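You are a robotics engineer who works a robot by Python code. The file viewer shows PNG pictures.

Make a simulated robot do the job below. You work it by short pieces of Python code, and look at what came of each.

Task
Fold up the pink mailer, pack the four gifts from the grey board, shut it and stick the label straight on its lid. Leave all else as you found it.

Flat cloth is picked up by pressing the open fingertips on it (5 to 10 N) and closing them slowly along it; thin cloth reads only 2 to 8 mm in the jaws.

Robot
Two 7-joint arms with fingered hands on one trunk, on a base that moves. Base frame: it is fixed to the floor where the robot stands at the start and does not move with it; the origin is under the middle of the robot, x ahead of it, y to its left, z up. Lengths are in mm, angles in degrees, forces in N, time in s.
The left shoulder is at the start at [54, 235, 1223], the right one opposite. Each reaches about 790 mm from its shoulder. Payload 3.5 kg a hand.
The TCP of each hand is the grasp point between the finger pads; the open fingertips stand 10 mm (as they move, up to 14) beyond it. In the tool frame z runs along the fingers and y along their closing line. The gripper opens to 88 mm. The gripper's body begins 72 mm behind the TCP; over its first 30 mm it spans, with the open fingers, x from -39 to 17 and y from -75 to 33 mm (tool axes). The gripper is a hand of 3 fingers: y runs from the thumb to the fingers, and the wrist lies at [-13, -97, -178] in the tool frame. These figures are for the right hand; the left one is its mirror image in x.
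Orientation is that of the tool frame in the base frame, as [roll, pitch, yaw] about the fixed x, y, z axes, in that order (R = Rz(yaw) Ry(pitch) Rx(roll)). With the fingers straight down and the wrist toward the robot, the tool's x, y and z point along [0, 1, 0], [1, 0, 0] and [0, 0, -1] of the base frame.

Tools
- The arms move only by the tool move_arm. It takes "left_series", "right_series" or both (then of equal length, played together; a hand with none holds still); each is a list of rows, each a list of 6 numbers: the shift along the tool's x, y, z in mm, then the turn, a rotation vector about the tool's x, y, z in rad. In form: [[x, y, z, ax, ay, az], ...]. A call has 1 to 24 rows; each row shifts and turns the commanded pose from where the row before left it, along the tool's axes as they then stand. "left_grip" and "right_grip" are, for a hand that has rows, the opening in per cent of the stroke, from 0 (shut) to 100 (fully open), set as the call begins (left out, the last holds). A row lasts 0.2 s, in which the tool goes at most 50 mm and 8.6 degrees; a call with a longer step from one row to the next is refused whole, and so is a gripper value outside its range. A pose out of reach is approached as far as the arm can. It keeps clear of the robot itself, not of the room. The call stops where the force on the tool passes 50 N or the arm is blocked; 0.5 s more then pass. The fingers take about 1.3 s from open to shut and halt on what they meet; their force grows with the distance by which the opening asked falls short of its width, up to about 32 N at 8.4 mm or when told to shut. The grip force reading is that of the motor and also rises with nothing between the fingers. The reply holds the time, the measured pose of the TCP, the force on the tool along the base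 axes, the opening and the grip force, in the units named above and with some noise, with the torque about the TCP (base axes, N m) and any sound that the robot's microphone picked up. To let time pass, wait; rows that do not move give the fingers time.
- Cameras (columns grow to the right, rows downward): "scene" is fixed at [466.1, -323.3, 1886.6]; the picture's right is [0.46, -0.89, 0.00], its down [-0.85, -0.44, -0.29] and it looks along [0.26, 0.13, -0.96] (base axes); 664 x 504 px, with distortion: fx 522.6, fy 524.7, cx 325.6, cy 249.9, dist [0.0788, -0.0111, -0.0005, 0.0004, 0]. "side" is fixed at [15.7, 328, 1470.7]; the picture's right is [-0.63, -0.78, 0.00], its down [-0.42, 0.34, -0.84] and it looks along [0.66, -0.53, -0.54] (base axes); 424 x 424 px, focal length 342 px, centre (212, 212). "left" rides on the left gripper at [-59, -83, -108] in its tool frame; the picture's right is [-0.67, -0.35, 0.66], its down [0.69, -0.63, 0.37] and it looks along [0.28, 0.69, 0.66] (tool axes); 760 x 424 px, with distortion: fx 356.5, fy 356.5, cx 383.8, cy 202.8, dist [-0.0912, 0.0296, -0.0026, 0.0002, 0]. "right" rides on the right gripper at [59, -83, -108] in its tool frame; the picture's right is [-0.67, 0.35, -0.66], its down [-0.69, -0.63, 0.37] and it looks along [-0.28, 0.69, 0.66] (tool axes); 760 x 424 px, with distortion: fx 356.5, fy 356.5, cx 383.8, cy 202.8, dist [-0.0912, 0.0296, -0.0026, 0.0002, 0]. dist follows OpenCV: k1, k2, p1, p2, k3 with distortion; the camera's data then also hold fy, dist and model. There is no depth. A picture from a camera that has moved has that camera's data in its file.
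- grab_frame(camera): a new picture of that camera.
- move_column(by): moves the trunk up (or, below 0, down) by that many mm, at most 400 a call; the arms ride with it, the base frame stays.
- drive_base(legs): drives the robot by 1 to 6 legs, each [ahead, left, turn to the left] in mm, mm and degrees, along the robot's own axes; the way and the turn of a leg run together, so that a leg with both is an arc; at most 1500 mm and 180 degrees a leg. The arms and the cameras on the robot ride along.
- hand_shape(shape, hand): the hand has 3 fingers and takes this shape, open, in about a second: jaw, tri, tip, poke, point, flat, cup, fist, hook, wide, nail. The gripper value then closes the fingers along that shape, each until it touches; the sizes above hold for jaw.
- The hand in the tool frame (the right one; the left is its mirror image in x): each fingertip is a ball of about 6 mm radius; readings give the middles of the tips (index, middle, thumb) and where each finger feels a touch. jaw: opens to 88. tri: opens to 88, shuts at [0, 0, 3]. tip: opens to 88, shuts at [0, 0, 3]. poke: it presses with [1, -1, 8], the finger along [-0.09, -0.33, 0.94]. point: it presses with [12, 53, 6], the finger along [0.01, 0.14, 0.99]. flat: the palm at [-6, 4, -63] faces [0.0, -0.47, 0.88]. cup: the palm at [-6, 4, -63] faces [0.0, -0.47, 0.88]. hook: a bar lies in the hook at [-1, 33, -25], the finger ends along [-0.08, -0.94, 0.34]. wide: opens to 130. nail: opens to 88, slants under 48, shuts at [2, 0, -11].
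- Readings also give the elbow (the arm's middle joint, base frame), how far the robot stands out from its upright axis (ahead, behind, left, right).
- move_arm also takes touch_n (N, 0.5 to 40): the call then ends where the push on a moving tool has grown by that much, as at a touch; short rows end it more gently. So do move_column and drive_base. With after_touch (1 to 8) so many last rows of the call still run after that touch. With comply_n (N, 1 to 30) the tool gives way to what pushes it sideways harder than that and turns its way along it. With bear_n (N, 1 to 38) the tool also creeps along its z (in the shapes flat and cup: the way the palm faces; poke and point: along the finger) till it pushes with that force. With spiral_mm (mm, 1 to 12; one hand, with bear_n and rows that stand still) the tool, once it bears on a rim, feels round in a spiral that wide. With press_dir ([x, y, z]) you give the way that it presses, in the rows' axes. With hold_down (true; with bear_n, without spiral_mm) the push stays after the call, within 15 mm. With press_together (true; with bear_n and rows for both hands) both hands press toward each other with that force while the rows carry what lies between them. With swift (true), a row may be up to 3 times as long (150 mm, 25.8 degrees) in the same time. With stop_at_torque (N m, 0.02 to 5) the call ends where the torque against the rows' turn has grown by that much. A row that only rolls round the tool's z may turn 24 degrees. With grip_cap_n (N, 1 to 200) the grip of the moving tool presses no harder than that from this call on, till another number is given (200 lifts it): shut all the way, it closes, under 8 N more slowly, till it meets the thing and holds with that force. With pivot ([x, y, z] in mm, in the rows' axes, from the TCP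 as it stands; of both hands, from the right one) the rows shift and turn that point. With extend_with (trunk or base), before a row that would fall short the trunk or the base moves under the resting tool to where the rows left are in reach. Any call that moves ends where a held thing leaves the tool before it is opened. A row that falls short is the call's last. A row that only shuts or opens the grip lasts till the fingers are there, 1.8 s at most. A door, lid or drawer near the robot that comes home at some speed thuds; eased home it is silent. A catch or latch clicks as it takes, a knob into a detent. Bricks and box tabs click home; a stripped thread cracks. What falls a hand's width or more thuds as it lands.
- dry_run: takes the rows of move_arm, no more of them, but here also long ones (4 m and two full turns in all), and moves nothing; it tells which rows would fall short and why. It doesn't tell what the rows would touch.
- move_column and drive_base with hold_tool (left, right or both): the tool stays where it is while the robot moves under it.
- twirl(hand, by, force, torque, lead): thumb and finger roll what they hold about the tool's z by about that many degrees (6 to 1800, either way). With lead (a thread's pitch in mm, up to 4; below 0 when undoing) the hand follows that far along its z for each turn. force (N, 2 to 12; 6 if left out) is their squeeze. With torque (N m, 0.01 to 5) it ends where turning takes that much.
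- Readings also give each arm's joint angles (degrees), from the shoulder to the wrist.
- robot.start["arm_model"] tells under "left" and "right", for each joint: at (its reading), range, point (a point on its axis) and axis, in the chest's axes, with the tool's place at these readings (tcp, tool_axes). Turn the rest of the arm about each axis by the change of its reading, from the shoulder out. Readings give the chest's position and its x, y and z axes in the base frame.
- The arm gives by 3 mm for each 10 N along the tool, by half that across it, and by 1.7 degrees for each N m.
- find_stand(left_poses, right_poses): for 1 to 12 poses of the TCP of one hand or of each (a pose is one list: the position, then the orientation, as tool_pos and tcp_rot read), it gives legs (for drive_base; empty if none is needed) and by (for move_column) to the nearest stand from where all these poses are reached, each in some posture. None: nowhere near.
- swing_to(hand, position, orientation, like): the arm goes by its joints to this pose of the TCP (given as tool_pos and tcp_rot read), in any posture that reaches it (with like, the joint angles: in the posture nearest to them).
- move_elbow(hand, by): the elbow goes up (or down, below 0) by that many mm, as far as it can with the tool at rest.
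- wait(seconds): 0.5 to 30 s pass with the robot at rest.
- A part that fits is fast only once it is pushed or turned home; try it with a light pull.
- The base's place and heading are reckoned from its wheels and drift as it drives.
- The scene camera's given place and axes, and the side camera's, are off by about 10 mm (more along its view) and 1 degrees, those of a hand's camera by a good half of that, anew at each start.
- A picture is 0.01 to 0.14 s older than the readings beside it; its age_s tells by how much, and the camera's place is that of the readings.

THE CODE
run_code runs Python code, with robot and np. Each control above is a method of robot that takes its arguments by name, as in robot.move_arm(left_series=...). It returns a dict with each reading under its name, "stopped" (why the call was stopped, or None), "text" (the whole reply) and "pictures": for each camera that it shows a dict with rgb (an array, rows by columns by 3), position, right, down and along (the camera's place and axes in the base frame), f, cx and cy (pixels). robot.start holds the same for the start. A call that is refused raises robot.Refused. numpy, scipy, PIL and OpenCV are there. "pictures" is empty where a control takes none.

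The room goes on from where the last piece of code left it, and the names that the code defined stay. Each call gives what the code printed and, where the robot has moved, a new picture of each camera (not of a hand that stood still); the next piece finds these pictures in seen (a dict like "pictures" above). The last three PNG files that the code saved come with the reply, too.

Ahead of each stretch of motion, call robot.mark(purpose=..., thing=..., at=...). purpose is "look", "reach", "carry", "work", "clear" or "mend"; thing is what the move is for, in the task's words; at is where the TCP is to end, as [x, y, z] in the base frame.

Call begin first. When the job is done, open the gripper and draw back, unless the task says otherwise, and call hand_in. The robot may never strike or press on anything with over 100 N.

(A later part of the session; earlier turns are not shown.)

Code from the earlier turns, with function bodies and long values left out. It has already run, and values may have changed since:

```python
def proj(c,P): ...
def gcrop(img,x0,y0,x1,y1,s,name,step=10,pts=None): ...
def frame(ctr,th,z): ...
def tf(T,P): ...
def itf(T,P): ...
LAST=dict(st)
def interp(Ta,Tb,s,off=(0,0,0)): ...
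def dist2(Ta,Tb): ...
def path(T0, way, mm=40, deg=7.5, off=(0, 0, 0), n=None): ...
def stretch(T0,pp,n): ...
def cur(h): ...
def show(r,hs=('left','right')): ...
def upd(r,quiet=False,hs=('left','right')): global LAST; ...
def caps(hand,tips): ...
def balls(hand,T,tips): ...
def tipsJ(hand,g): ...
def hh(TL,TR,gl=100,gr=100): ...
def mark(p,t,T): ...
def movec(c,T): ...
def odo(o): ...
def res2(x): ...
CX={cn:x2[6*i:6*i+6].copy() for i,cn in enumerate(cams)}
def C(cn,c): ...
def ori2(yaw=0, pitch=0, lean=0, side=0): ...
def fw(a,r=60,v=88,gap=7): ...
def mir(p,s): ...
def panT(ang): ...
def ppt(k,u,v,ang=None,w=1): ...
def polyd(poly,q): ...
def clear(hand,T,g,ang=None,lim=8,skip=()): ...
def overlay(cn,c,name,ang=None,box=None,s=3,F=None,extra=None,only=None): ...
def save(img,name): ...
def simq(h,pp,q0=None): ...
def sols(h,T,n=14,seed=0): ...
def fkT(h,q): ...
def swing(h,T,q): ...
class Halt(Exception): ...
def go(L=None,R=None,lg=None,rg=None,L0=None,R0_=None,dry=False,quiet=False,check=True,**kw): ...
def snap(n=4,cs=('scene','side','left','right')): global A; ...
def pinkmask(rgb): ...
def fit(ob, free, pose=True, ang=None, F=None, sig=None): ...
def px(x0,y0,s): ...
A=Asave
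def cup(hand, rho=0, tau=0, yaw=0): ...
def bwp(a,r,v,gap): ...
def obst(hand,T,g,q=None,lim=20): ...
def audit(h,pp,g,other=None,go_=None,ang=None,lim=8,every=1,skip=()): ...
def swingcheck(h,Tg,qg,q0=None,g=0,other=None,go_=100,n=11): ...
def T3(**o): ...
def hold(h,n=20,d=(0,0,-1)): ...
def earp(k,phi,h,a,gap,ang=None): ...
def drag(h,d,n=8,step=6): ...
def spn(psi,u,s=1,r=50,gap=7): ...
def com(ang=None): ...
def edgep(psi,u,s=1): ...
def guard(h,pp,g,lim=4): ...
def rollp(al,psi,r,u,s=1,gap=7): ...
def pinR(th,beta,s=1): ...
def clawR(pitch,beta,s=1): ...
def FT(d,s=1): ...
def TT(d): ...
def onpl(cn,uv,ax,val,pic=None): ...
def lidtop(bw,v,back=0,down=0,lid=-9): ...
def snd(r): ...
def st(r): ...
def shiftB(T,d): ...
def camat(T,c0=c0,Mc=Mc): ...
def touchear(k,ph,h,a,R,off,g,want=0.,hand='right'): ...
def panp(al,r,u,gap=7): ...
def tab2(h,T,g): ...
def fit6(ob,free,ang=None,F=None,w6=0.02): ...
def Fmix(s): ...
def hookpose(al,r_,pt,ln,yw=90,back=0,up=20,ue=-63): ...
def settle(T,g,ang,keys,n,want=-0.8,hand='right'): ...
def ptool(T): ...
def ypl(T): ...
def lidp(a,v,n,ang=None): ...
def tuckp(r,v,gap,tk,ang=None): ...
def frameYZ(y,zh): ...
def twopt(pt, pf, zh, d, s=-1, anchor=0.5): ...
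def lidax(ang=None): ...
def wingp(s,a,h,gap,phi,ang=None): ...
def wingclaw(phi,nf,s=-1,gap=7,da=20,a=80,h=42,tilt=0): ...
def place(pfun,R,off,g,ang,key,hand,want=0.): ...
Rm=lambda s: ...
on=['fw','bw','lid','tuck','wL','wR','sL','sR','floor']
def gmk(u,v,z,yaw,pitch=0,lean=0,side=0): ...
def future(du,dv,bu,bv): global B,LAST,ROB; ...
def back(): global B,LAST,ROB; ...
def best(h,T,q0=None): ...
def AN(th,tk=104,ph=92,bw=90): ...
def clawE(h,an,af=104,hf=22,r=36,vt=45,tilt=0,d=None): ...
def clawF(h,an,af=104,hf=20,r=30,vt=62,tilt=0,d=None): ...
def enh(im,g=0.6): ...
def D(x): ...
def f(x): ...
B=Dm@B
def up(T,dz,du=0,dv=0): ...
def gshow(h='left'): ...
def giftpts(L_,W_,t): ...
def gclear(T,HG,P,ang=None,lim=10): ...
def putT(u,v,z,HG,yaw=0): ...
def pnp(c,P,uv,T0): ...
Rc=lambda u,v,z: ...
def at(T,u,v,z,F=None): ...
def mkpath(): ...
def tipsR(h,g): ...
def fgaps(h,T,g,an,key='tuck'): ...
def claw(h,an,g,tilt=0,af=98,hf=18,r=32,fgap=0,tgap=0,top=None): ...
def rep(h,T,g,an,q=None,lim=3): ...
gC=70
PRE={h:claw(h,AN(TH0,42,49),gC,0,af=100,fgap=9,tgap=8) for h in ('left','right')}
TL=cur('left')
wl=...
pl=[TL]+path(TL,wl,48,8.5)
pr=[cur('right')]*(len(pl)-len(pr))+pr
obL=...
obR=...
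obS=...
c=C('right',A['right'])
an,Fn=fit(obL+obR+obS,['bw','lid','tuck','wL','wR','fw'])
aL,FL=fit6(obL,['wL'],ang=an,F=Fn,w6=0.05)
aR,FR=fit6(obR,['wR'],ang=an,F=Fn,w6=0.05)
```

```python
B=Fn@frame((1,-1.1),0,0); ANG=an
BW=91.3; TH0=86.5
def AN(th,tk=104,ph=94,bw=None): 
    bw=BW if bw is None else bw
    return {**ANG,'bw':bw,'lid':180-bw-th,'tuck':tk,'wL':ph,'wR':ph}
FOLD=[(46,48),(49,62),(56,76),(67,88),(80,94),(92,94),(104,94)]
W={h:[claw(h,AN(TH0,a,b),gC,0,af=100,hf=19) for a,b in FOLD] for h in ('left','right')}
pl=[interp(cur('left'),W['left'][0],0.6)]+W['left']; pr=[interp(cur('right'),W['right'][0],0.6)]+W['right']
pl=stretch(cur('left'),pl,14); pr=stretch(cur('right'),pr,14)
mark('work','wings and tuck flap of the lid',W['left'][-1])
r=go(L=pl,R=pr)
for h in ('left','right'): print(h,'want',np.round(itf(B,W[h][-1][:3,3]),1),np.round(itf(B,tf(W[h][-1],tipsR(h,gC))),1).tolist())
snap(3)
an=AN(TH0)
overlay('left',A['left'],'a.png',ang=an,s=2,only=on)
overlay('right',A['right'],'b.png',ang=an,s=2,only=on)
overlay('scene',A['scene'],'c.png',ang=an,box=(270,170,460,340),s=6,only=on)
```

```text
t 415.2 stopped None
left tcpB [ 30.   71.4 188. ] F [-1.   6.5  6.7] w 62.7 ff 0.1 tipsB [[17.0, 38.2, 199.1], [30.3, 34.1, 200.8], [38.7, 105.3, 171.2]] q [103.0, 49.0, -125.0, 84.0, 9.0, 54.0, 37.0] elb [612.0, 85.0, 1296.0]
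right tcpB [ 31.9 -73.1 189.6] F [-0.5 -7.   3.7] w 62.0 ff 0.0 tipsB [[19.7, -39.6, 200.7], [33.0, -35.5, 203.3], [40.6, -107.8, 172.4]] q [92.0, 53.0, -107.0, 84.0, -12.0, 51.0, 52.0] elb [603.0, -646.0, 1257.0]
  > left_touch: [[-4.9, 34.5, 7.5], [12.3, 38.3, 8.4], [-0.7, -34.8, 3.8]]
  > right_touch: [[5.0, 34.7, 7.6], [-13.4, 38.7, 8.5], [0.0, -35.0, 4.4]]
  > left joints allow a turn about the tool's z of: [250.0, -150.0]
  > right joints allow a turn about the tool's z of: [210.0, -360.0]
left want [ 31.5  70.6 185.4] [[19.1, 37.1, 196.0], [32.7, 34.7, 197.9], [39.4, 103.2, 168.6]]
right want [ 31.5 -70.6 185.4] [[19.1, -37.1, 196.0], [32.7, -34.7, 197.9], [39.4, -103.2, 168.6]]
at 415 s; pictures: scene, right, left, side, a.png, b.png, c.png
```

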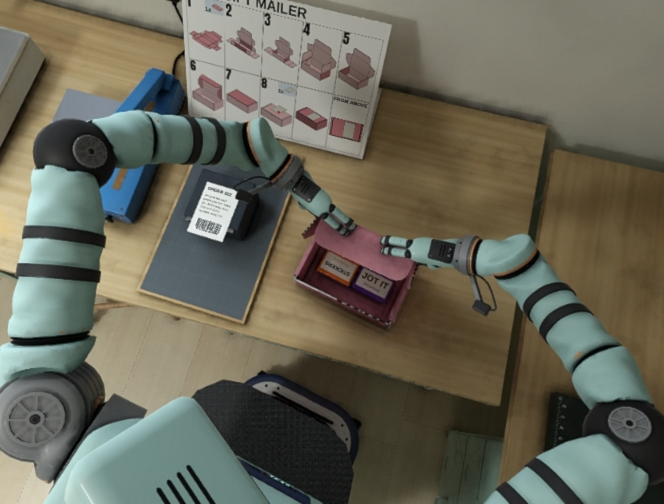

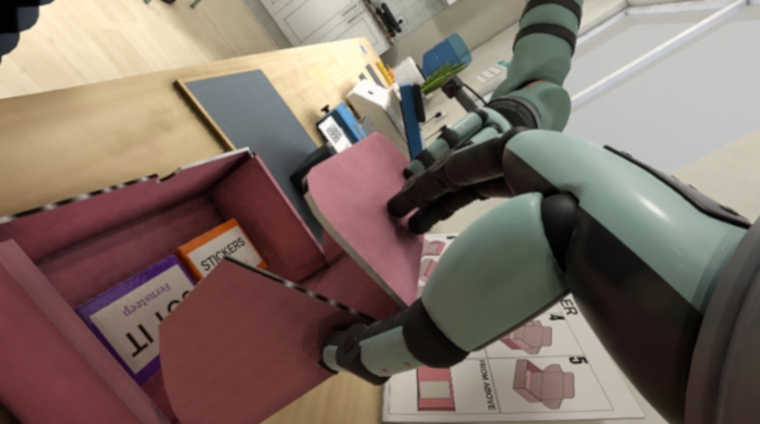

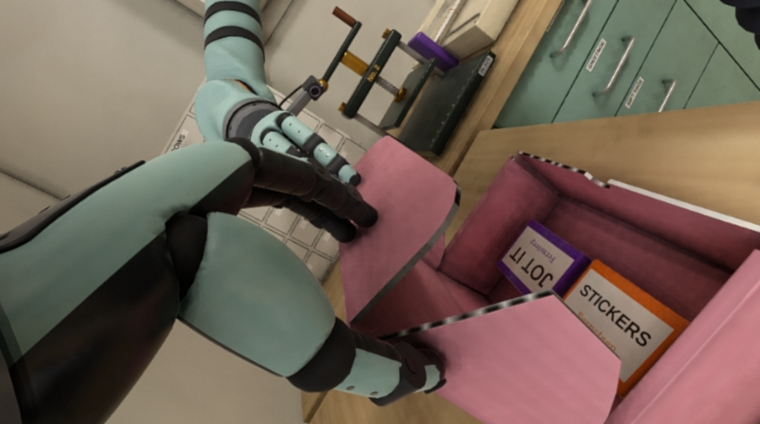

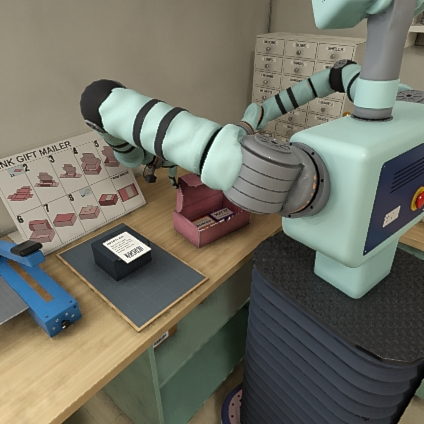

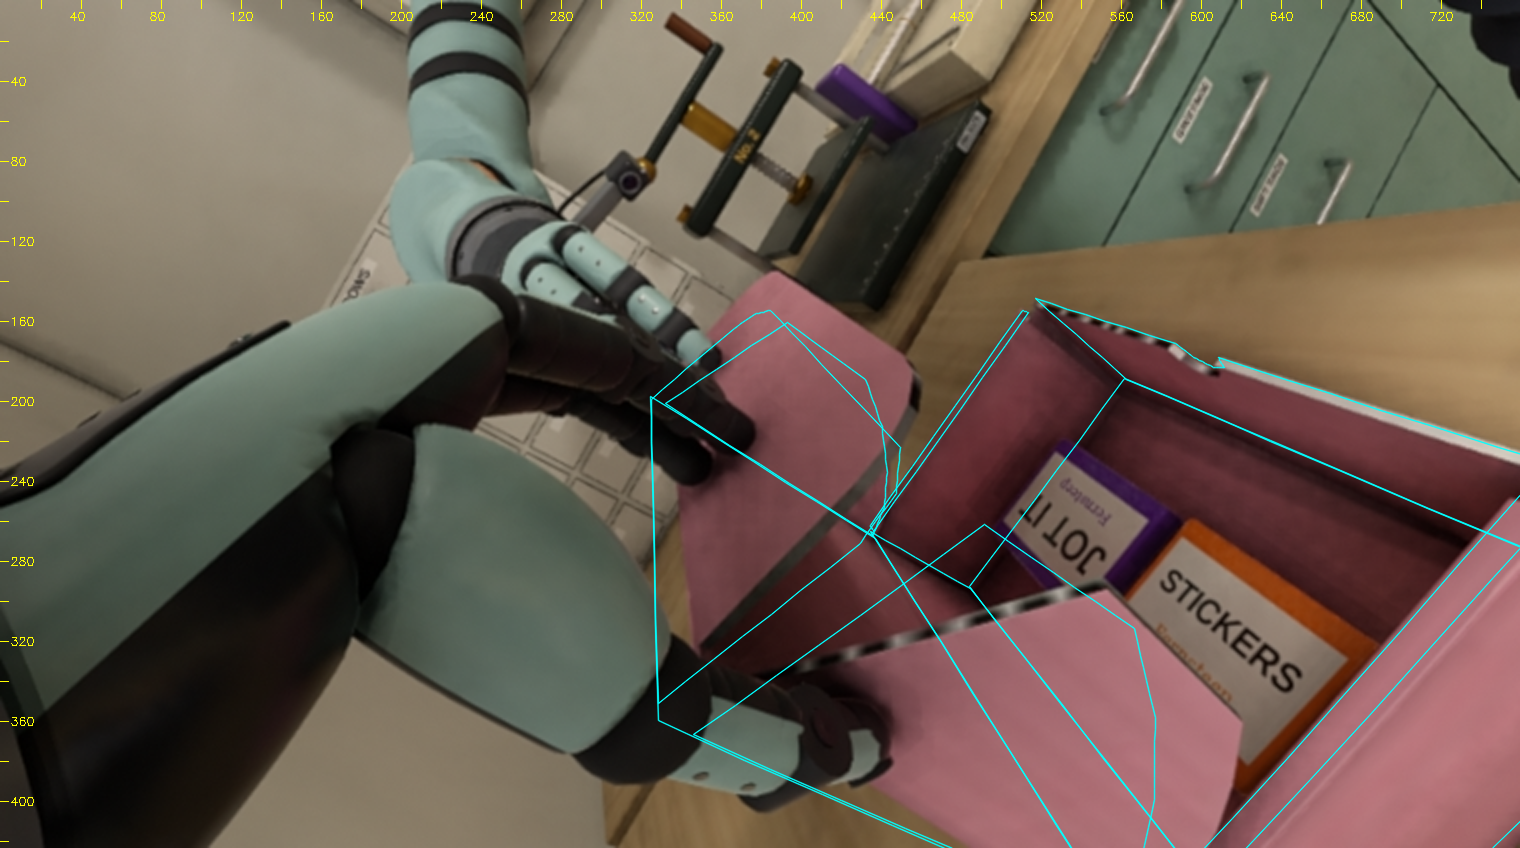

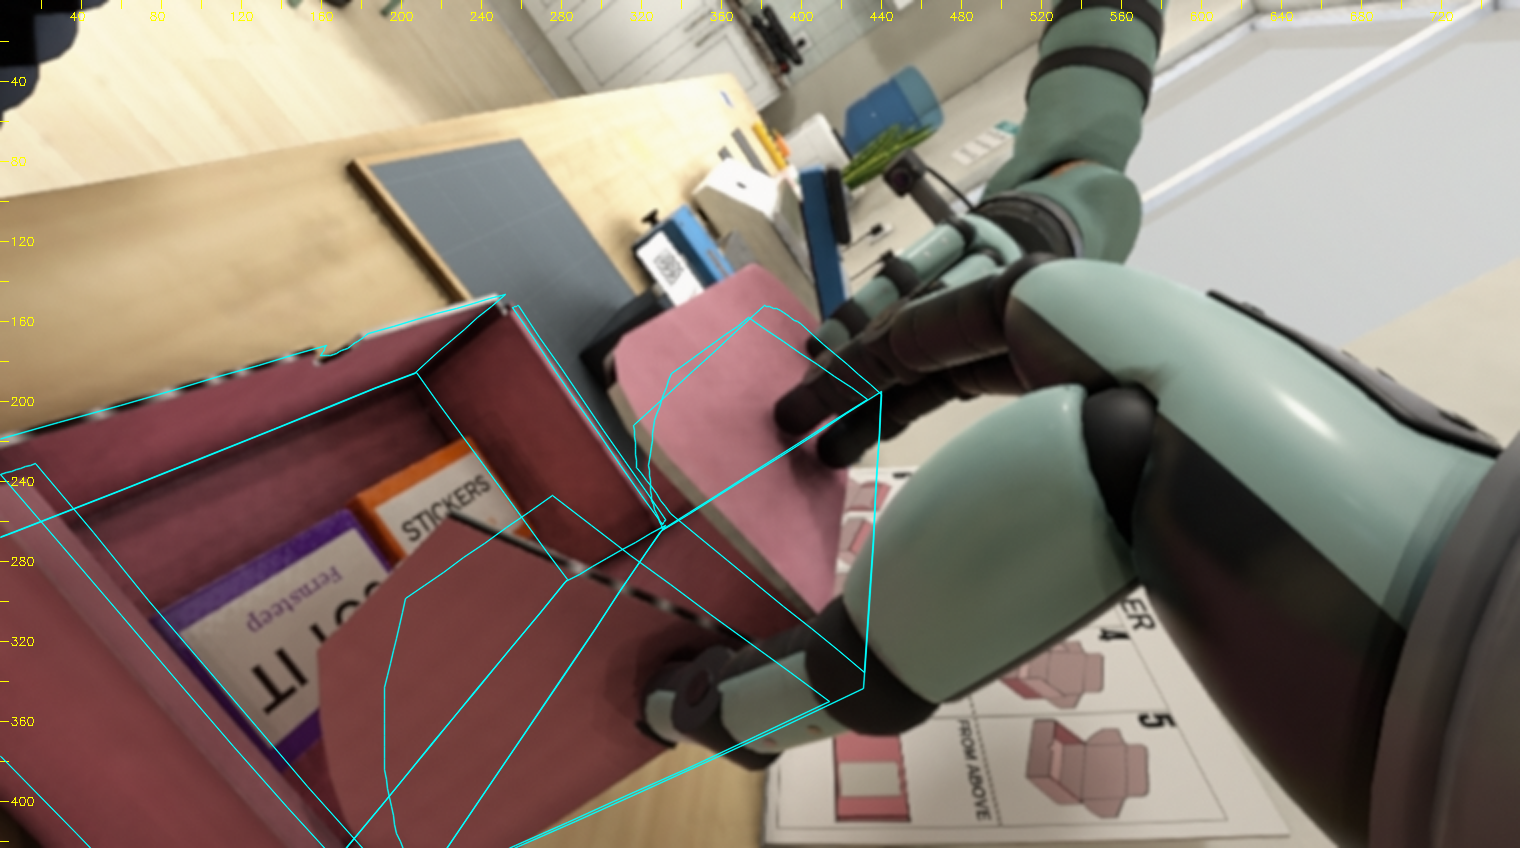

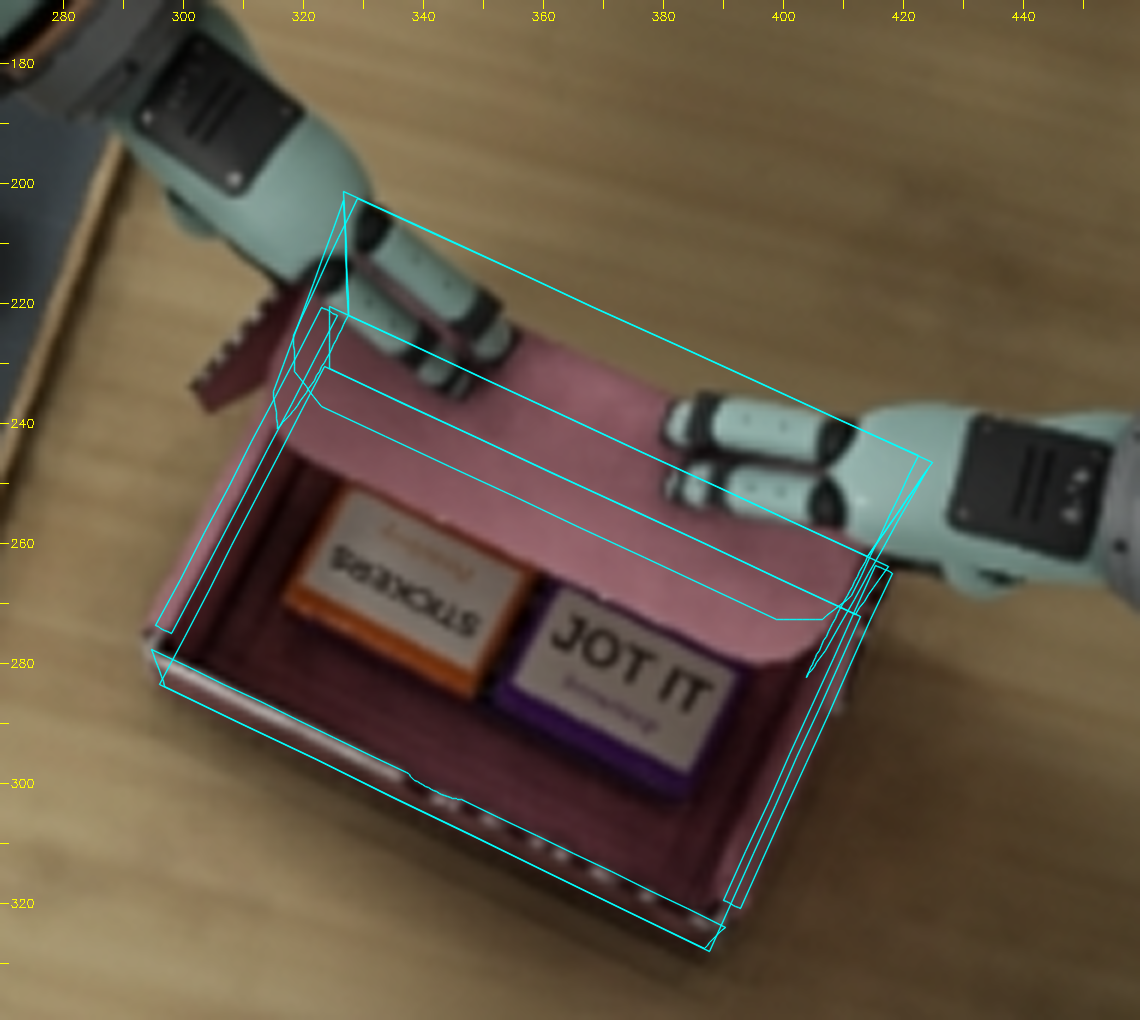

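```python
obL=[('left','wL',(236,157,1),(552,293)),('left','wL',(192,157,1),(620,358)),('left','tuck',(264,93,1),(349,324)),('left','tuck',(326,-76,0),(387,136)),('left','tuck',(326,76,0),(454,177)),('left','lid',(135.5,-97.5,2),(437,266)),('left','fw',(-135,-104),(518,152))]
obR=[('right','wR',(236,-157,1),(225,256)),('right','wR',(192,-157,1),(159,325)),('right','tuck',(326,76,0),(376,132)),('right','tuck',(326,-76,0),(310,171)),('right','fw',(-135,104),(248,148)),('right','tuck',(264,-93,0),(414,306))]
obS=[('scene','fw',(-135,104),(294.5,277)),('scene','fw',(-135,-104),(388,324)),('scene','wL',(236,157),(302,234.5)),('scene','wL',(192,157),(304.5,238)),('scene','tuck',(326,-76),(394,280)),('scene','floor',(-67,-105,0),(387,329))]
an,Fn=fit(obL+obR+obS,['bw','lid','tuck','wL','wR'],ang=AN(78,85,75))
def where(an,F=None):
    F=B if F is None else F
    for h,k,s in (('left','wL',1),('right','wR',-1)):
        tp=tf(cur(h),LAST[h+'_fingertips']); q=itf(F@panT(an)[k],tp[2]); f=itf(F@panT(an)['tuck'],tp[:2])
        print(h,'thumb a,h,gap',np.round([q[0]-135.5,s*q[1]-97.5,1-q[2]],1),'fingers r',np.round(f[:,0]-264,1),'v',np.round(f[:,1]),'gap',np.round(1-f[:,2],1))
    print('theta',round(180-an['bw']-an['lid'],1))
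where(an,Fn)
overlay('left',A['left'],'a.png',ang=an,F=Fn,s=3,box=(300,100,760,424),only=on)
overlay('right',A['right'],'b.png',ang=an,F=Fn,s=3,box=(0,100,460,424),only=on)
```

```text
shift [-0.5 -0.6 -0.1] {'bw': np.float64(90.2), 'lid': np.float64(9.3), 'tuck': np.float64(90.0), 'wL': np.float64(70.6), 'wR': np.float64(78.9)} res [[0.6, -0.3], [0.8, -0.3], [0.4, 1.1], [-0.2, -1.5], [0.5, 2.1], [0.1, 1.1], [-0.0, -1.5], [-0.8, 0.3], [-0.2, -2.1], [2.1, -0.3], [0.1, -0.1], [1.6, -0.4], [-0.7, 2.3], [0.9, 0.9], [2.0, 0.0], [0.8, -1.2], [0.7, -0.6], [2.5, -0.8], [-0.2, -0.7]]
left thumb a,h,gap [104.3  12.5   4.6] fingers r [26.9 13.5] v [39. 35.] gap [6.9 6.4]
right thumb a,h,gap [105.1   9.4   7.9] fingers r [23.8 10.3] v [-39. -35.] gap [8.  8.4]
theta 80.5
at 415 s; pictures: a.png, b.png
```

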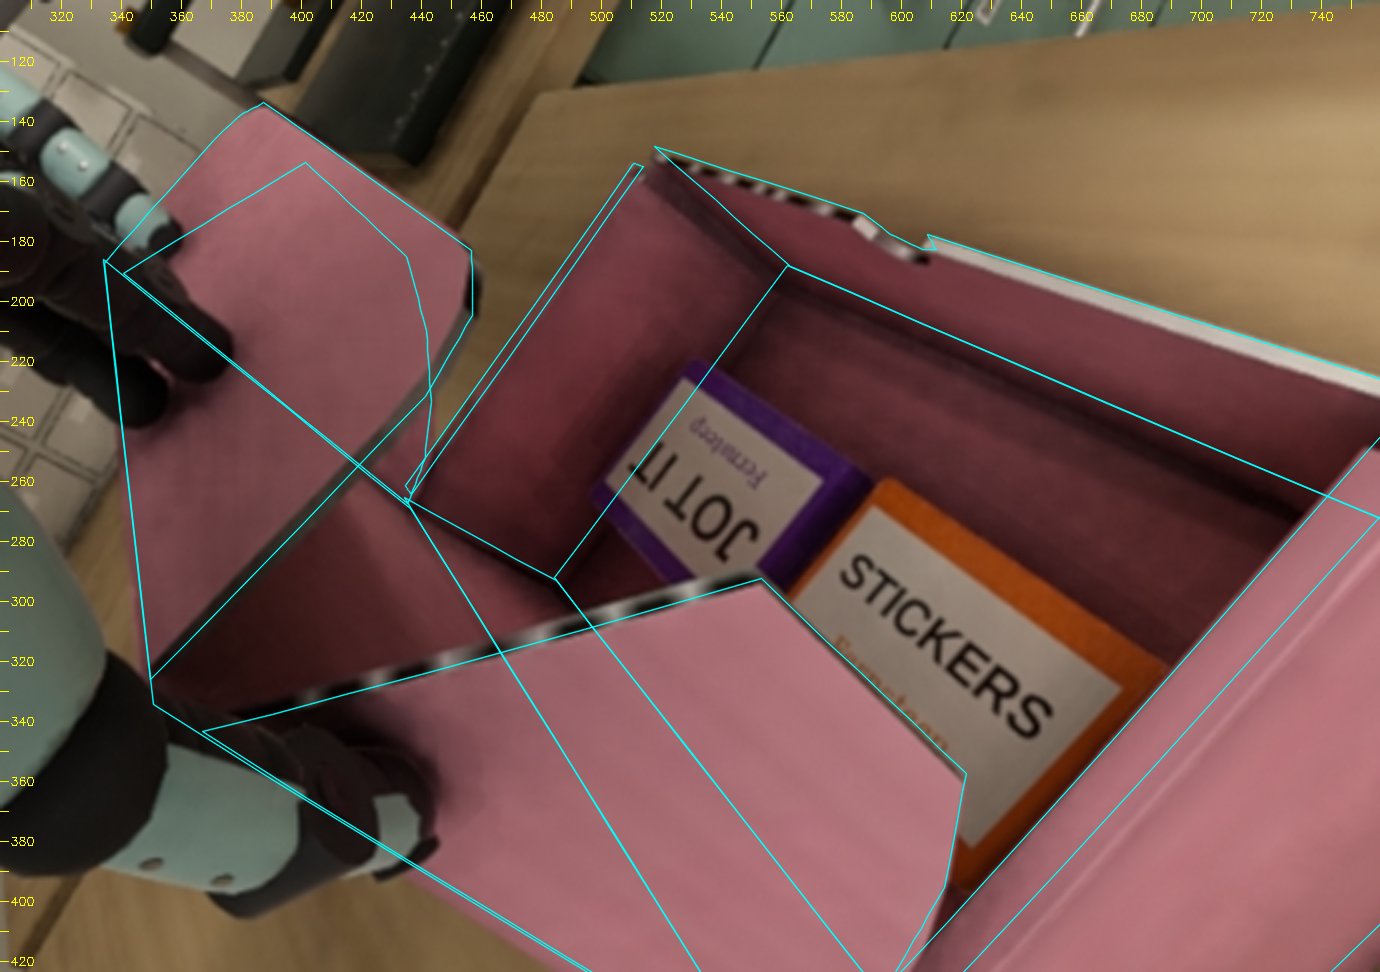

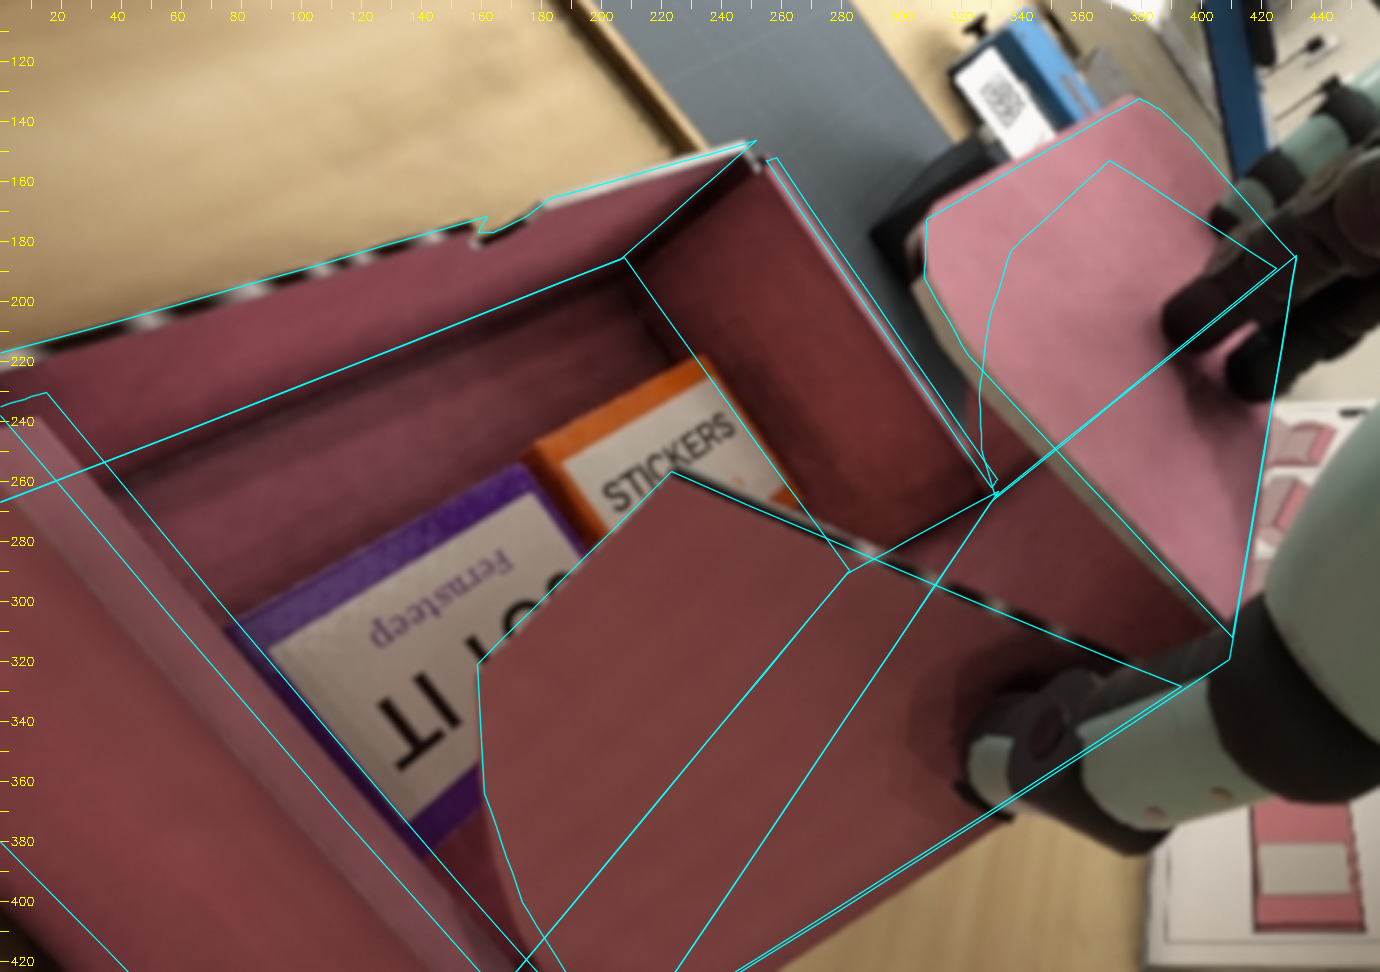

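```python
B=Fn@frame((0.5,-1.5),0,0); ANG=an; BW=90.2
TP={'left':(104.3,12.3),'right':(105.1,9.6)}
def CL(h,th,tk,ph,tilt,r=31,**k): return claw(h,AN(th,tk,ph),gC,tilt,af=TP[h][0],hf=TP[h][1],r=r,tgap=-0.7+k.pop('tg',0),**k)
W={}
for h in ('left','right'):
    T=CL(h,80.5,104,96,0,tg=-1.2); W[h]=T
    print(h,'now',np.round(itf(B,tf(cur(h),LAST[h+'_fingertips'])),1).tolist(),'new',np.round(itf(B,tf(T,tipsR(h,gC))),1).tolist(),dist2(cur(h),T),rep(h,T,gC,AN(80.5,104,96)))
```

```text
left now [[16.9, 40.3, 199.1], [30.2, 36.2, 200.8], [38.4, 107.5, 171.2]] new [[8.6, 35.3, 190.7], [21.7, 31.8, 194.2], [36.5, 101.3, 170.8]] (np.float64(8.463911059483515), np.float64(9.380700082631366)) ([24, 68, 184], [256.0, 21.0, 15.0], 'r', [36.0, 22.0], 'v', 35, 'gap', [2.0, 0.0], [('tuck', 'midD', -0.5), ('wL', 'thD', -3.4)], [])
right now [[19.8, -37.5, 200.7], [33.0, -33.4, 203.3], [40.8, -105.6, 172.4]] new [[8.7, -36.2, 190.6], [21.6, -32.3, 194.2], [39.0, -101.6, 172.0]] (np.float64(8.352241449180068), np.float64(11.156127677318961)) ([26, -69, 185], [106.0, 21.0, 16.0], 'r', [36.0, 23.0], 'v', -36, 'gap', [1.9, 0.0], [('lid', 'thD', 2.4), ('tuck', 'midD', -0.5), ('wR', 'thD', -3.4)], [])
at 415 s; pictures: none, as the robot has not moved
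```

```python
pl=stretch(cur('left'),[W['left']],5); pr=stretch(cur('right'),[W['right']],5)
r=go(L=pl,R=pr)
snap(3)
an=AN(79,104,96)
overlay('left',A['left'],'a.png',ang=an,s=3,box=(300,100,760,424),only=on)
overlay('right',A['right'],'b.png',ang=an,s=3,box=(0,100,460,424),only=on)
overlay('scene',A['scene'],'c.png',ang=an,box=(270,190,440,340),s=6,only=on)
```

```text
t 416.9 stopped None
left tcpB [ 24.5  69.  185.5] F [-1.5  7.2  4.5] w 62.6 ff 0.1 tipsB [[8.7, 35.9, 192.9], [23.0, 32.7, 195.1], [38.2, 103.2, 173.4]] q [105.0, 49.0, -125.0, 88.0, 7.0, 46.0, 34.0] elb [607.0, 84.0, 1304.0]
right tcpB [ 24.2 -66.7 184.5] F [-0.8 -5.2  4. ] w 63.1 ff 1.9 tipsB [[7.8, -37.7, 189.5], [19.9, -29.2, 194.4], [37.3, -104.5, 171.1]] q [96.0, 53.0, -110.0, 88.0, -17.0, 46.0, 51.0] elb [606.0, -641.0, 1272.0]
  > left_touch: [-, [13.1, 36.5, 10.7], [1.5, -34.3, 4.4]]
  > right_touch: [-, [-13.1, 39.4, 9.5], [0.7, -37.8, 4.3]]
  > left joints allow a turn about the tool's z of: [230.0, -150.0]
  > right joints allow a turn about the tool's z of: [150.0, -230.0]
at 417 s; pictures: scene, right, left, side, a.png, b.png, c.png
```

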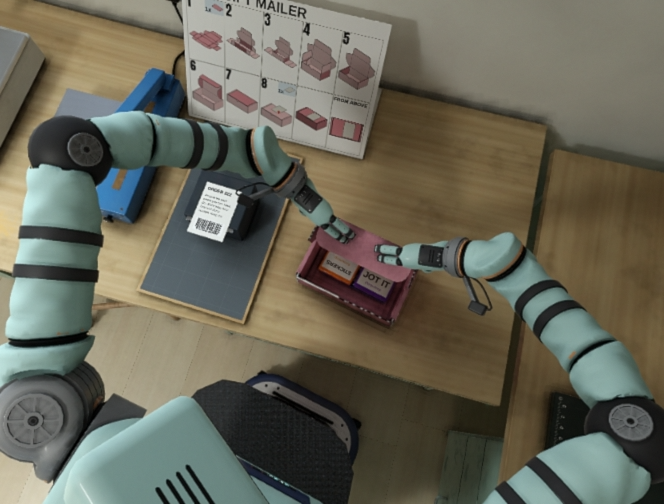

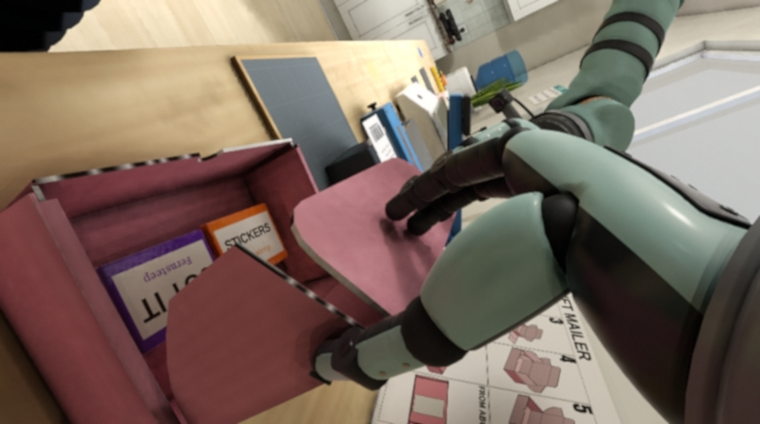

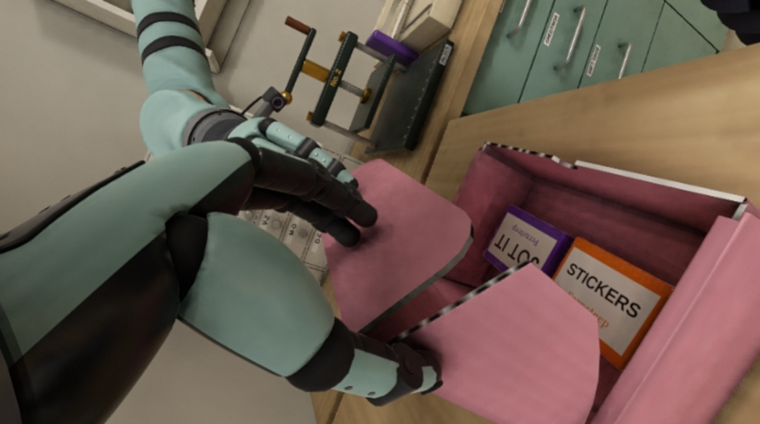

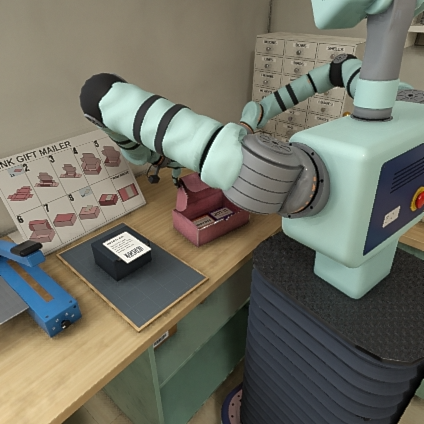

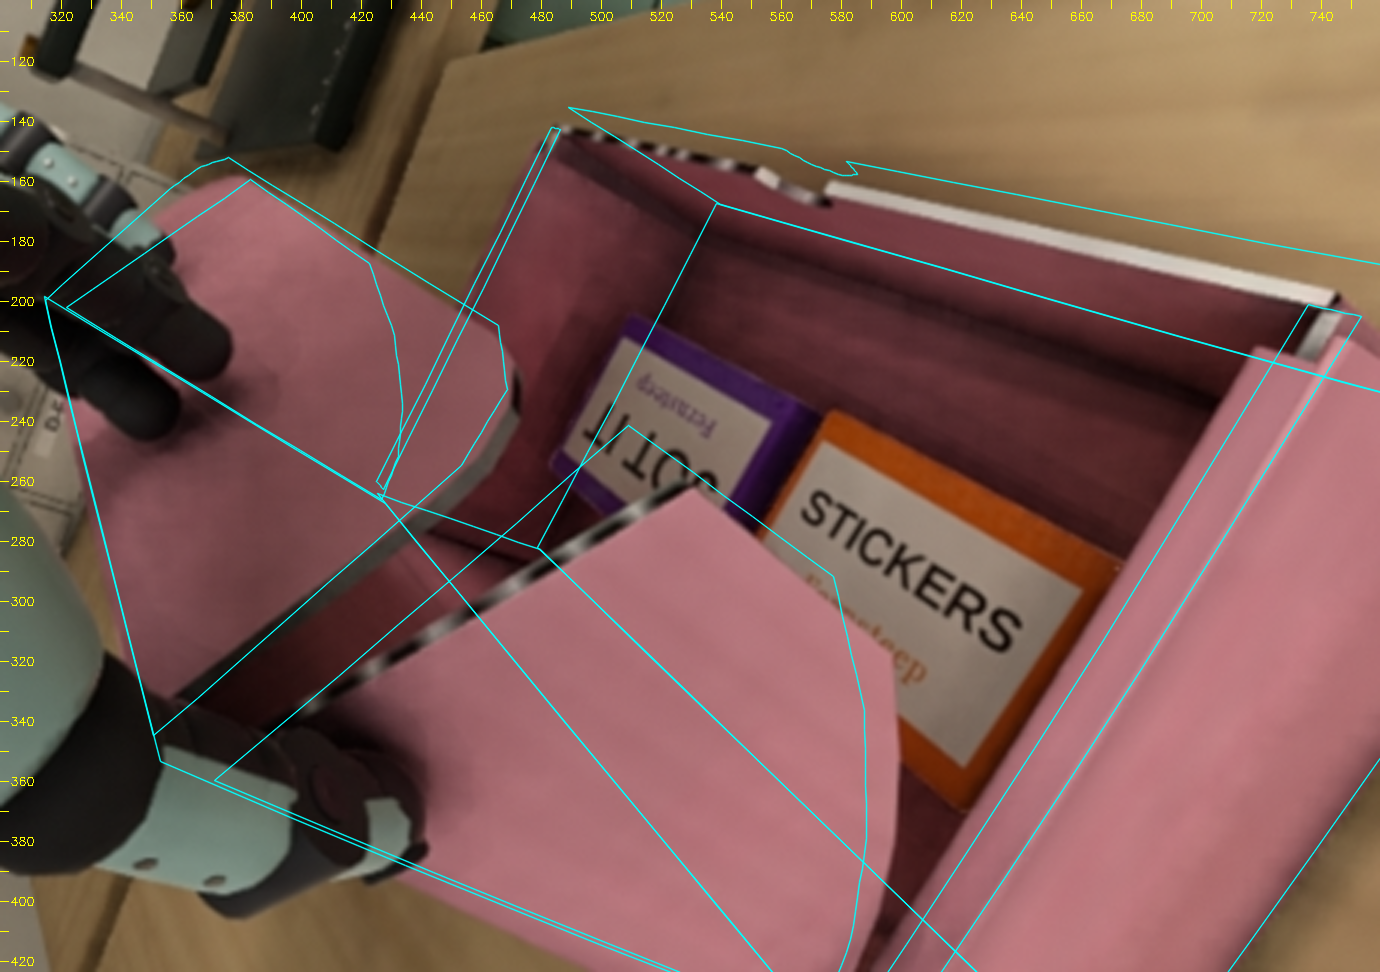

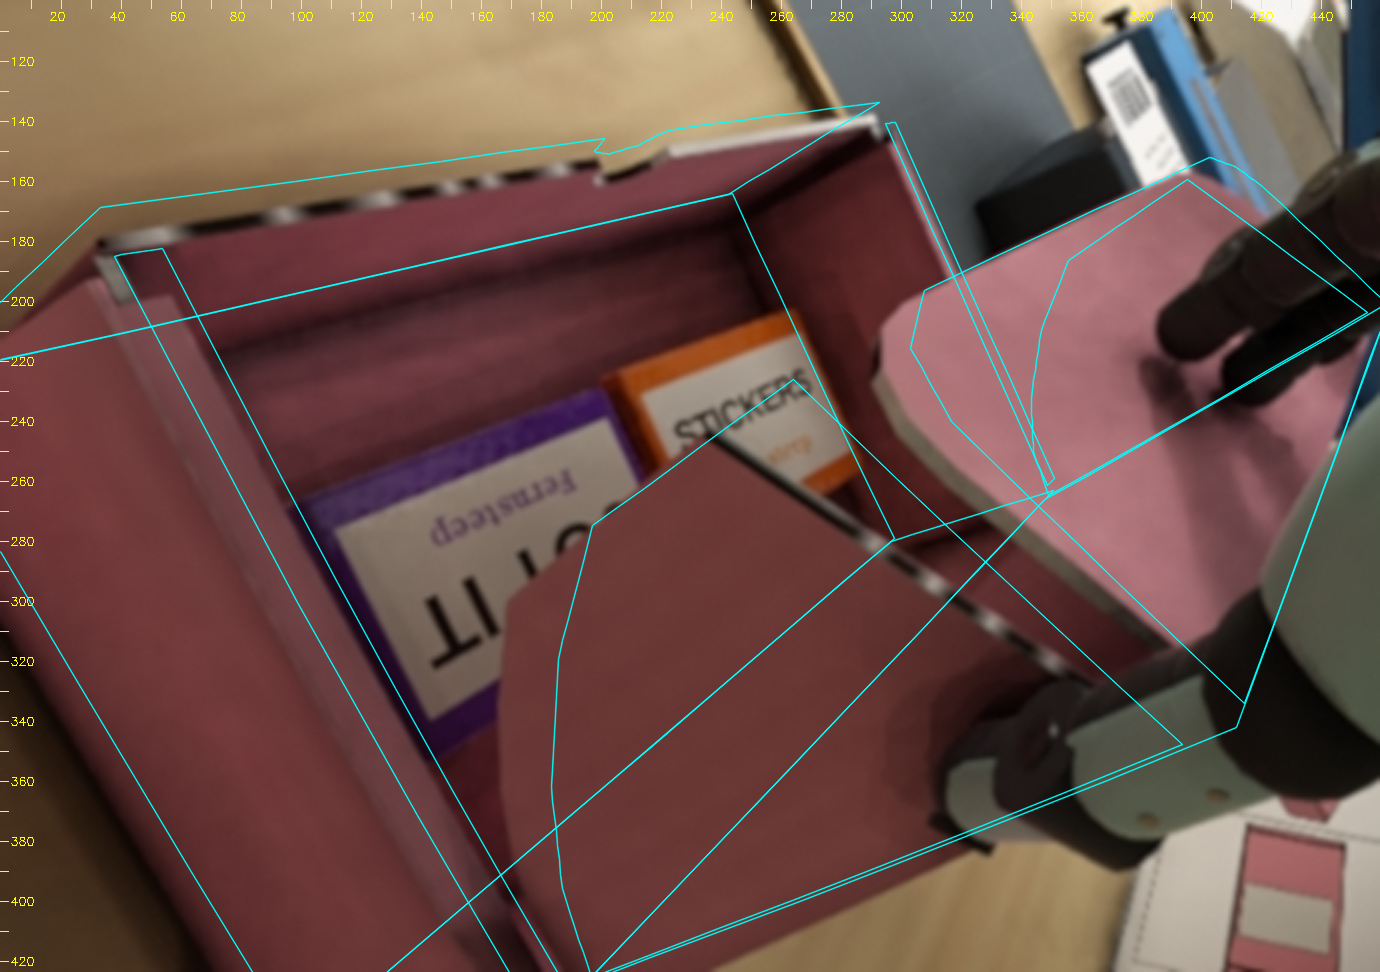

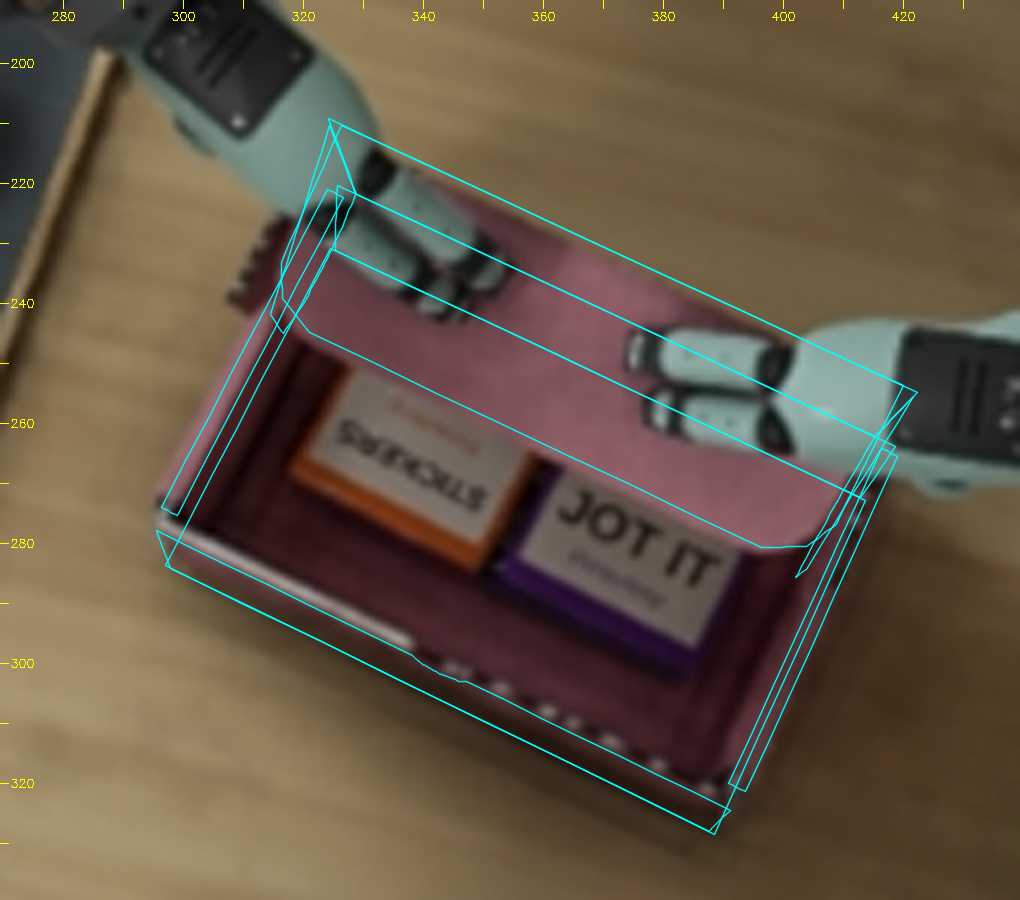

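```python
print(LAST['left_fingertips'],LAST['right_fingertips'])
obL=[('left','wL',(236,157,0.5),(530,262)),('left','wL',(192,157,0.5),(597,322)),('left','tuck',(264,93,0),(350,334)),('left','tuck',(326,-76,0),(382,158)),('left','tuck',(326,76,0),(466,211)),('left','fw',(-135,-104),(487,143)),('left','fw',(-135,104),(745,199)),('left','fw',(-135,10),(575,163))]
obR=[('right','wR',(236,-157,0.5),(238,245)),('right','wR',(192,-157,0.5),(169,300)),('right','tuck',(326,76,0),(397,157)),('right','tuck',(326,-76,0),(300,201)),('right','fw',(-135,104),(291,140)),('right','fw',(-135,-104),(32,181)),('right','fw',(-135,10),(222,150)),('right','lid',(135.5,-97.5,1),(187,422))]
obS=[('scene','fw',(-135,104),(296.5,275)),('scene','fw',(-135,-104),(390,322)),('scene','wL',(236,157),(307.5,239)),('scene','tuck',(326,-76),(395,281)),('scene','floor',(-67,-105,0),(388.5,327))]
an,Fn=fit(obL+obR+obS,['bw','lid','tuck','wL','wR'],ang=AN(77,104,88))
where(an,Fn)
a6,F6=fit6(obL+obR+obS,['bw','lid','tuck','wL','wR'],ang=an,F=Fn,w6=0.05); where(a6,F6)
overlay('left',A['left'],'a.png',ang=an,F=Fn,s=3,box=(300,100,760,424),only=on)
overlay('right',A['right'],'b.png',ang=an,F=Fn,s=3,box=(0,100,460,424),only=on)
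```

```text
[[-5.1, 37.0, 2.4], [9.7, 36.1, 3.8], [1.6, -38.7, 1.2]] [[5.9, 33.1, 2.5], [-8.9, 37.9, 2.7], [1.8, -42.1, 1.8]]
shift [ 4.8 -2.2 -0.2] {'bw': np.float64(91.0), 'lid': np.float64(11.6), 'tuck': np.float64(105.4), 'wL': np.float64(82.7), 'wR': np.float64(84.8)} res [[0.7, 0.1], [1.1, -3.3], [-0.5, 3.4], [-2.2, -1.8], [0.5, 0.9], [-0.4, -1.4], [-1.1, 0.0], [0.4, -1.2], [-1.6, -0.5], [-0.1, -1.6], [1.3, -0.8], [0.1, 0.8], [1.1, -0.2], [1.8, -0.4], [0.6, 0.2], [3.8, 7.5], [1.7, 1.2], [2.7, 0.5], [2.3, -0.0], [2.6, -0.1], [0.8, -0.1]]
left thumb a,h,gap [108.    9.9   6.8] fingers r [30.8 17.1] v [38. 35.] gap [13.6  8.7]
right thumb a,h,gap [105.7  10.    3.8] fingers r [32.9 20. ] v [-35. -27.] gap [10.9  9.6]
theta 77.4
pose [ 0.2  0.8 -1.1  0.4 -0.3  0. ] {'bw': 91.1, 'lid': 11.0, 'tuck': 105.1, 'wL': 82.3, 'wR': 85.8} res [[0.5, 0.1], [1.4, -3.2], [-0.6, 3.2], [-1.9, -1.7], [-0.1, 0.5], [0.6, -0.9], [-0.1, 0.2], [1.3, -0.8], [-2.0, -0.4], [-0.0, -2.1], [1.5, -0.9], [-0.7, 1.2], [0.8, -0.2], [1.0, 0.3], [0.0, 0.4], [3.0, 7.1], [1.6, 1.3], [2.4, 0.7], [2.3, -0.1], [2.7, 0.1], [0.4, -0.2]]
left thumb a,h,gap [107.9  10.1   7.1] fingers r [30.9 17.2] v [39. 35.] gap [13.7  9. ]
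right thumb a,h,gap [107.1   9.9   3.6] fingers r [32.9 19.9] v [-35. -26.] gap [11.5 10.2]
theta 77.9
at 417 s; pictures: a.png, b.png
```

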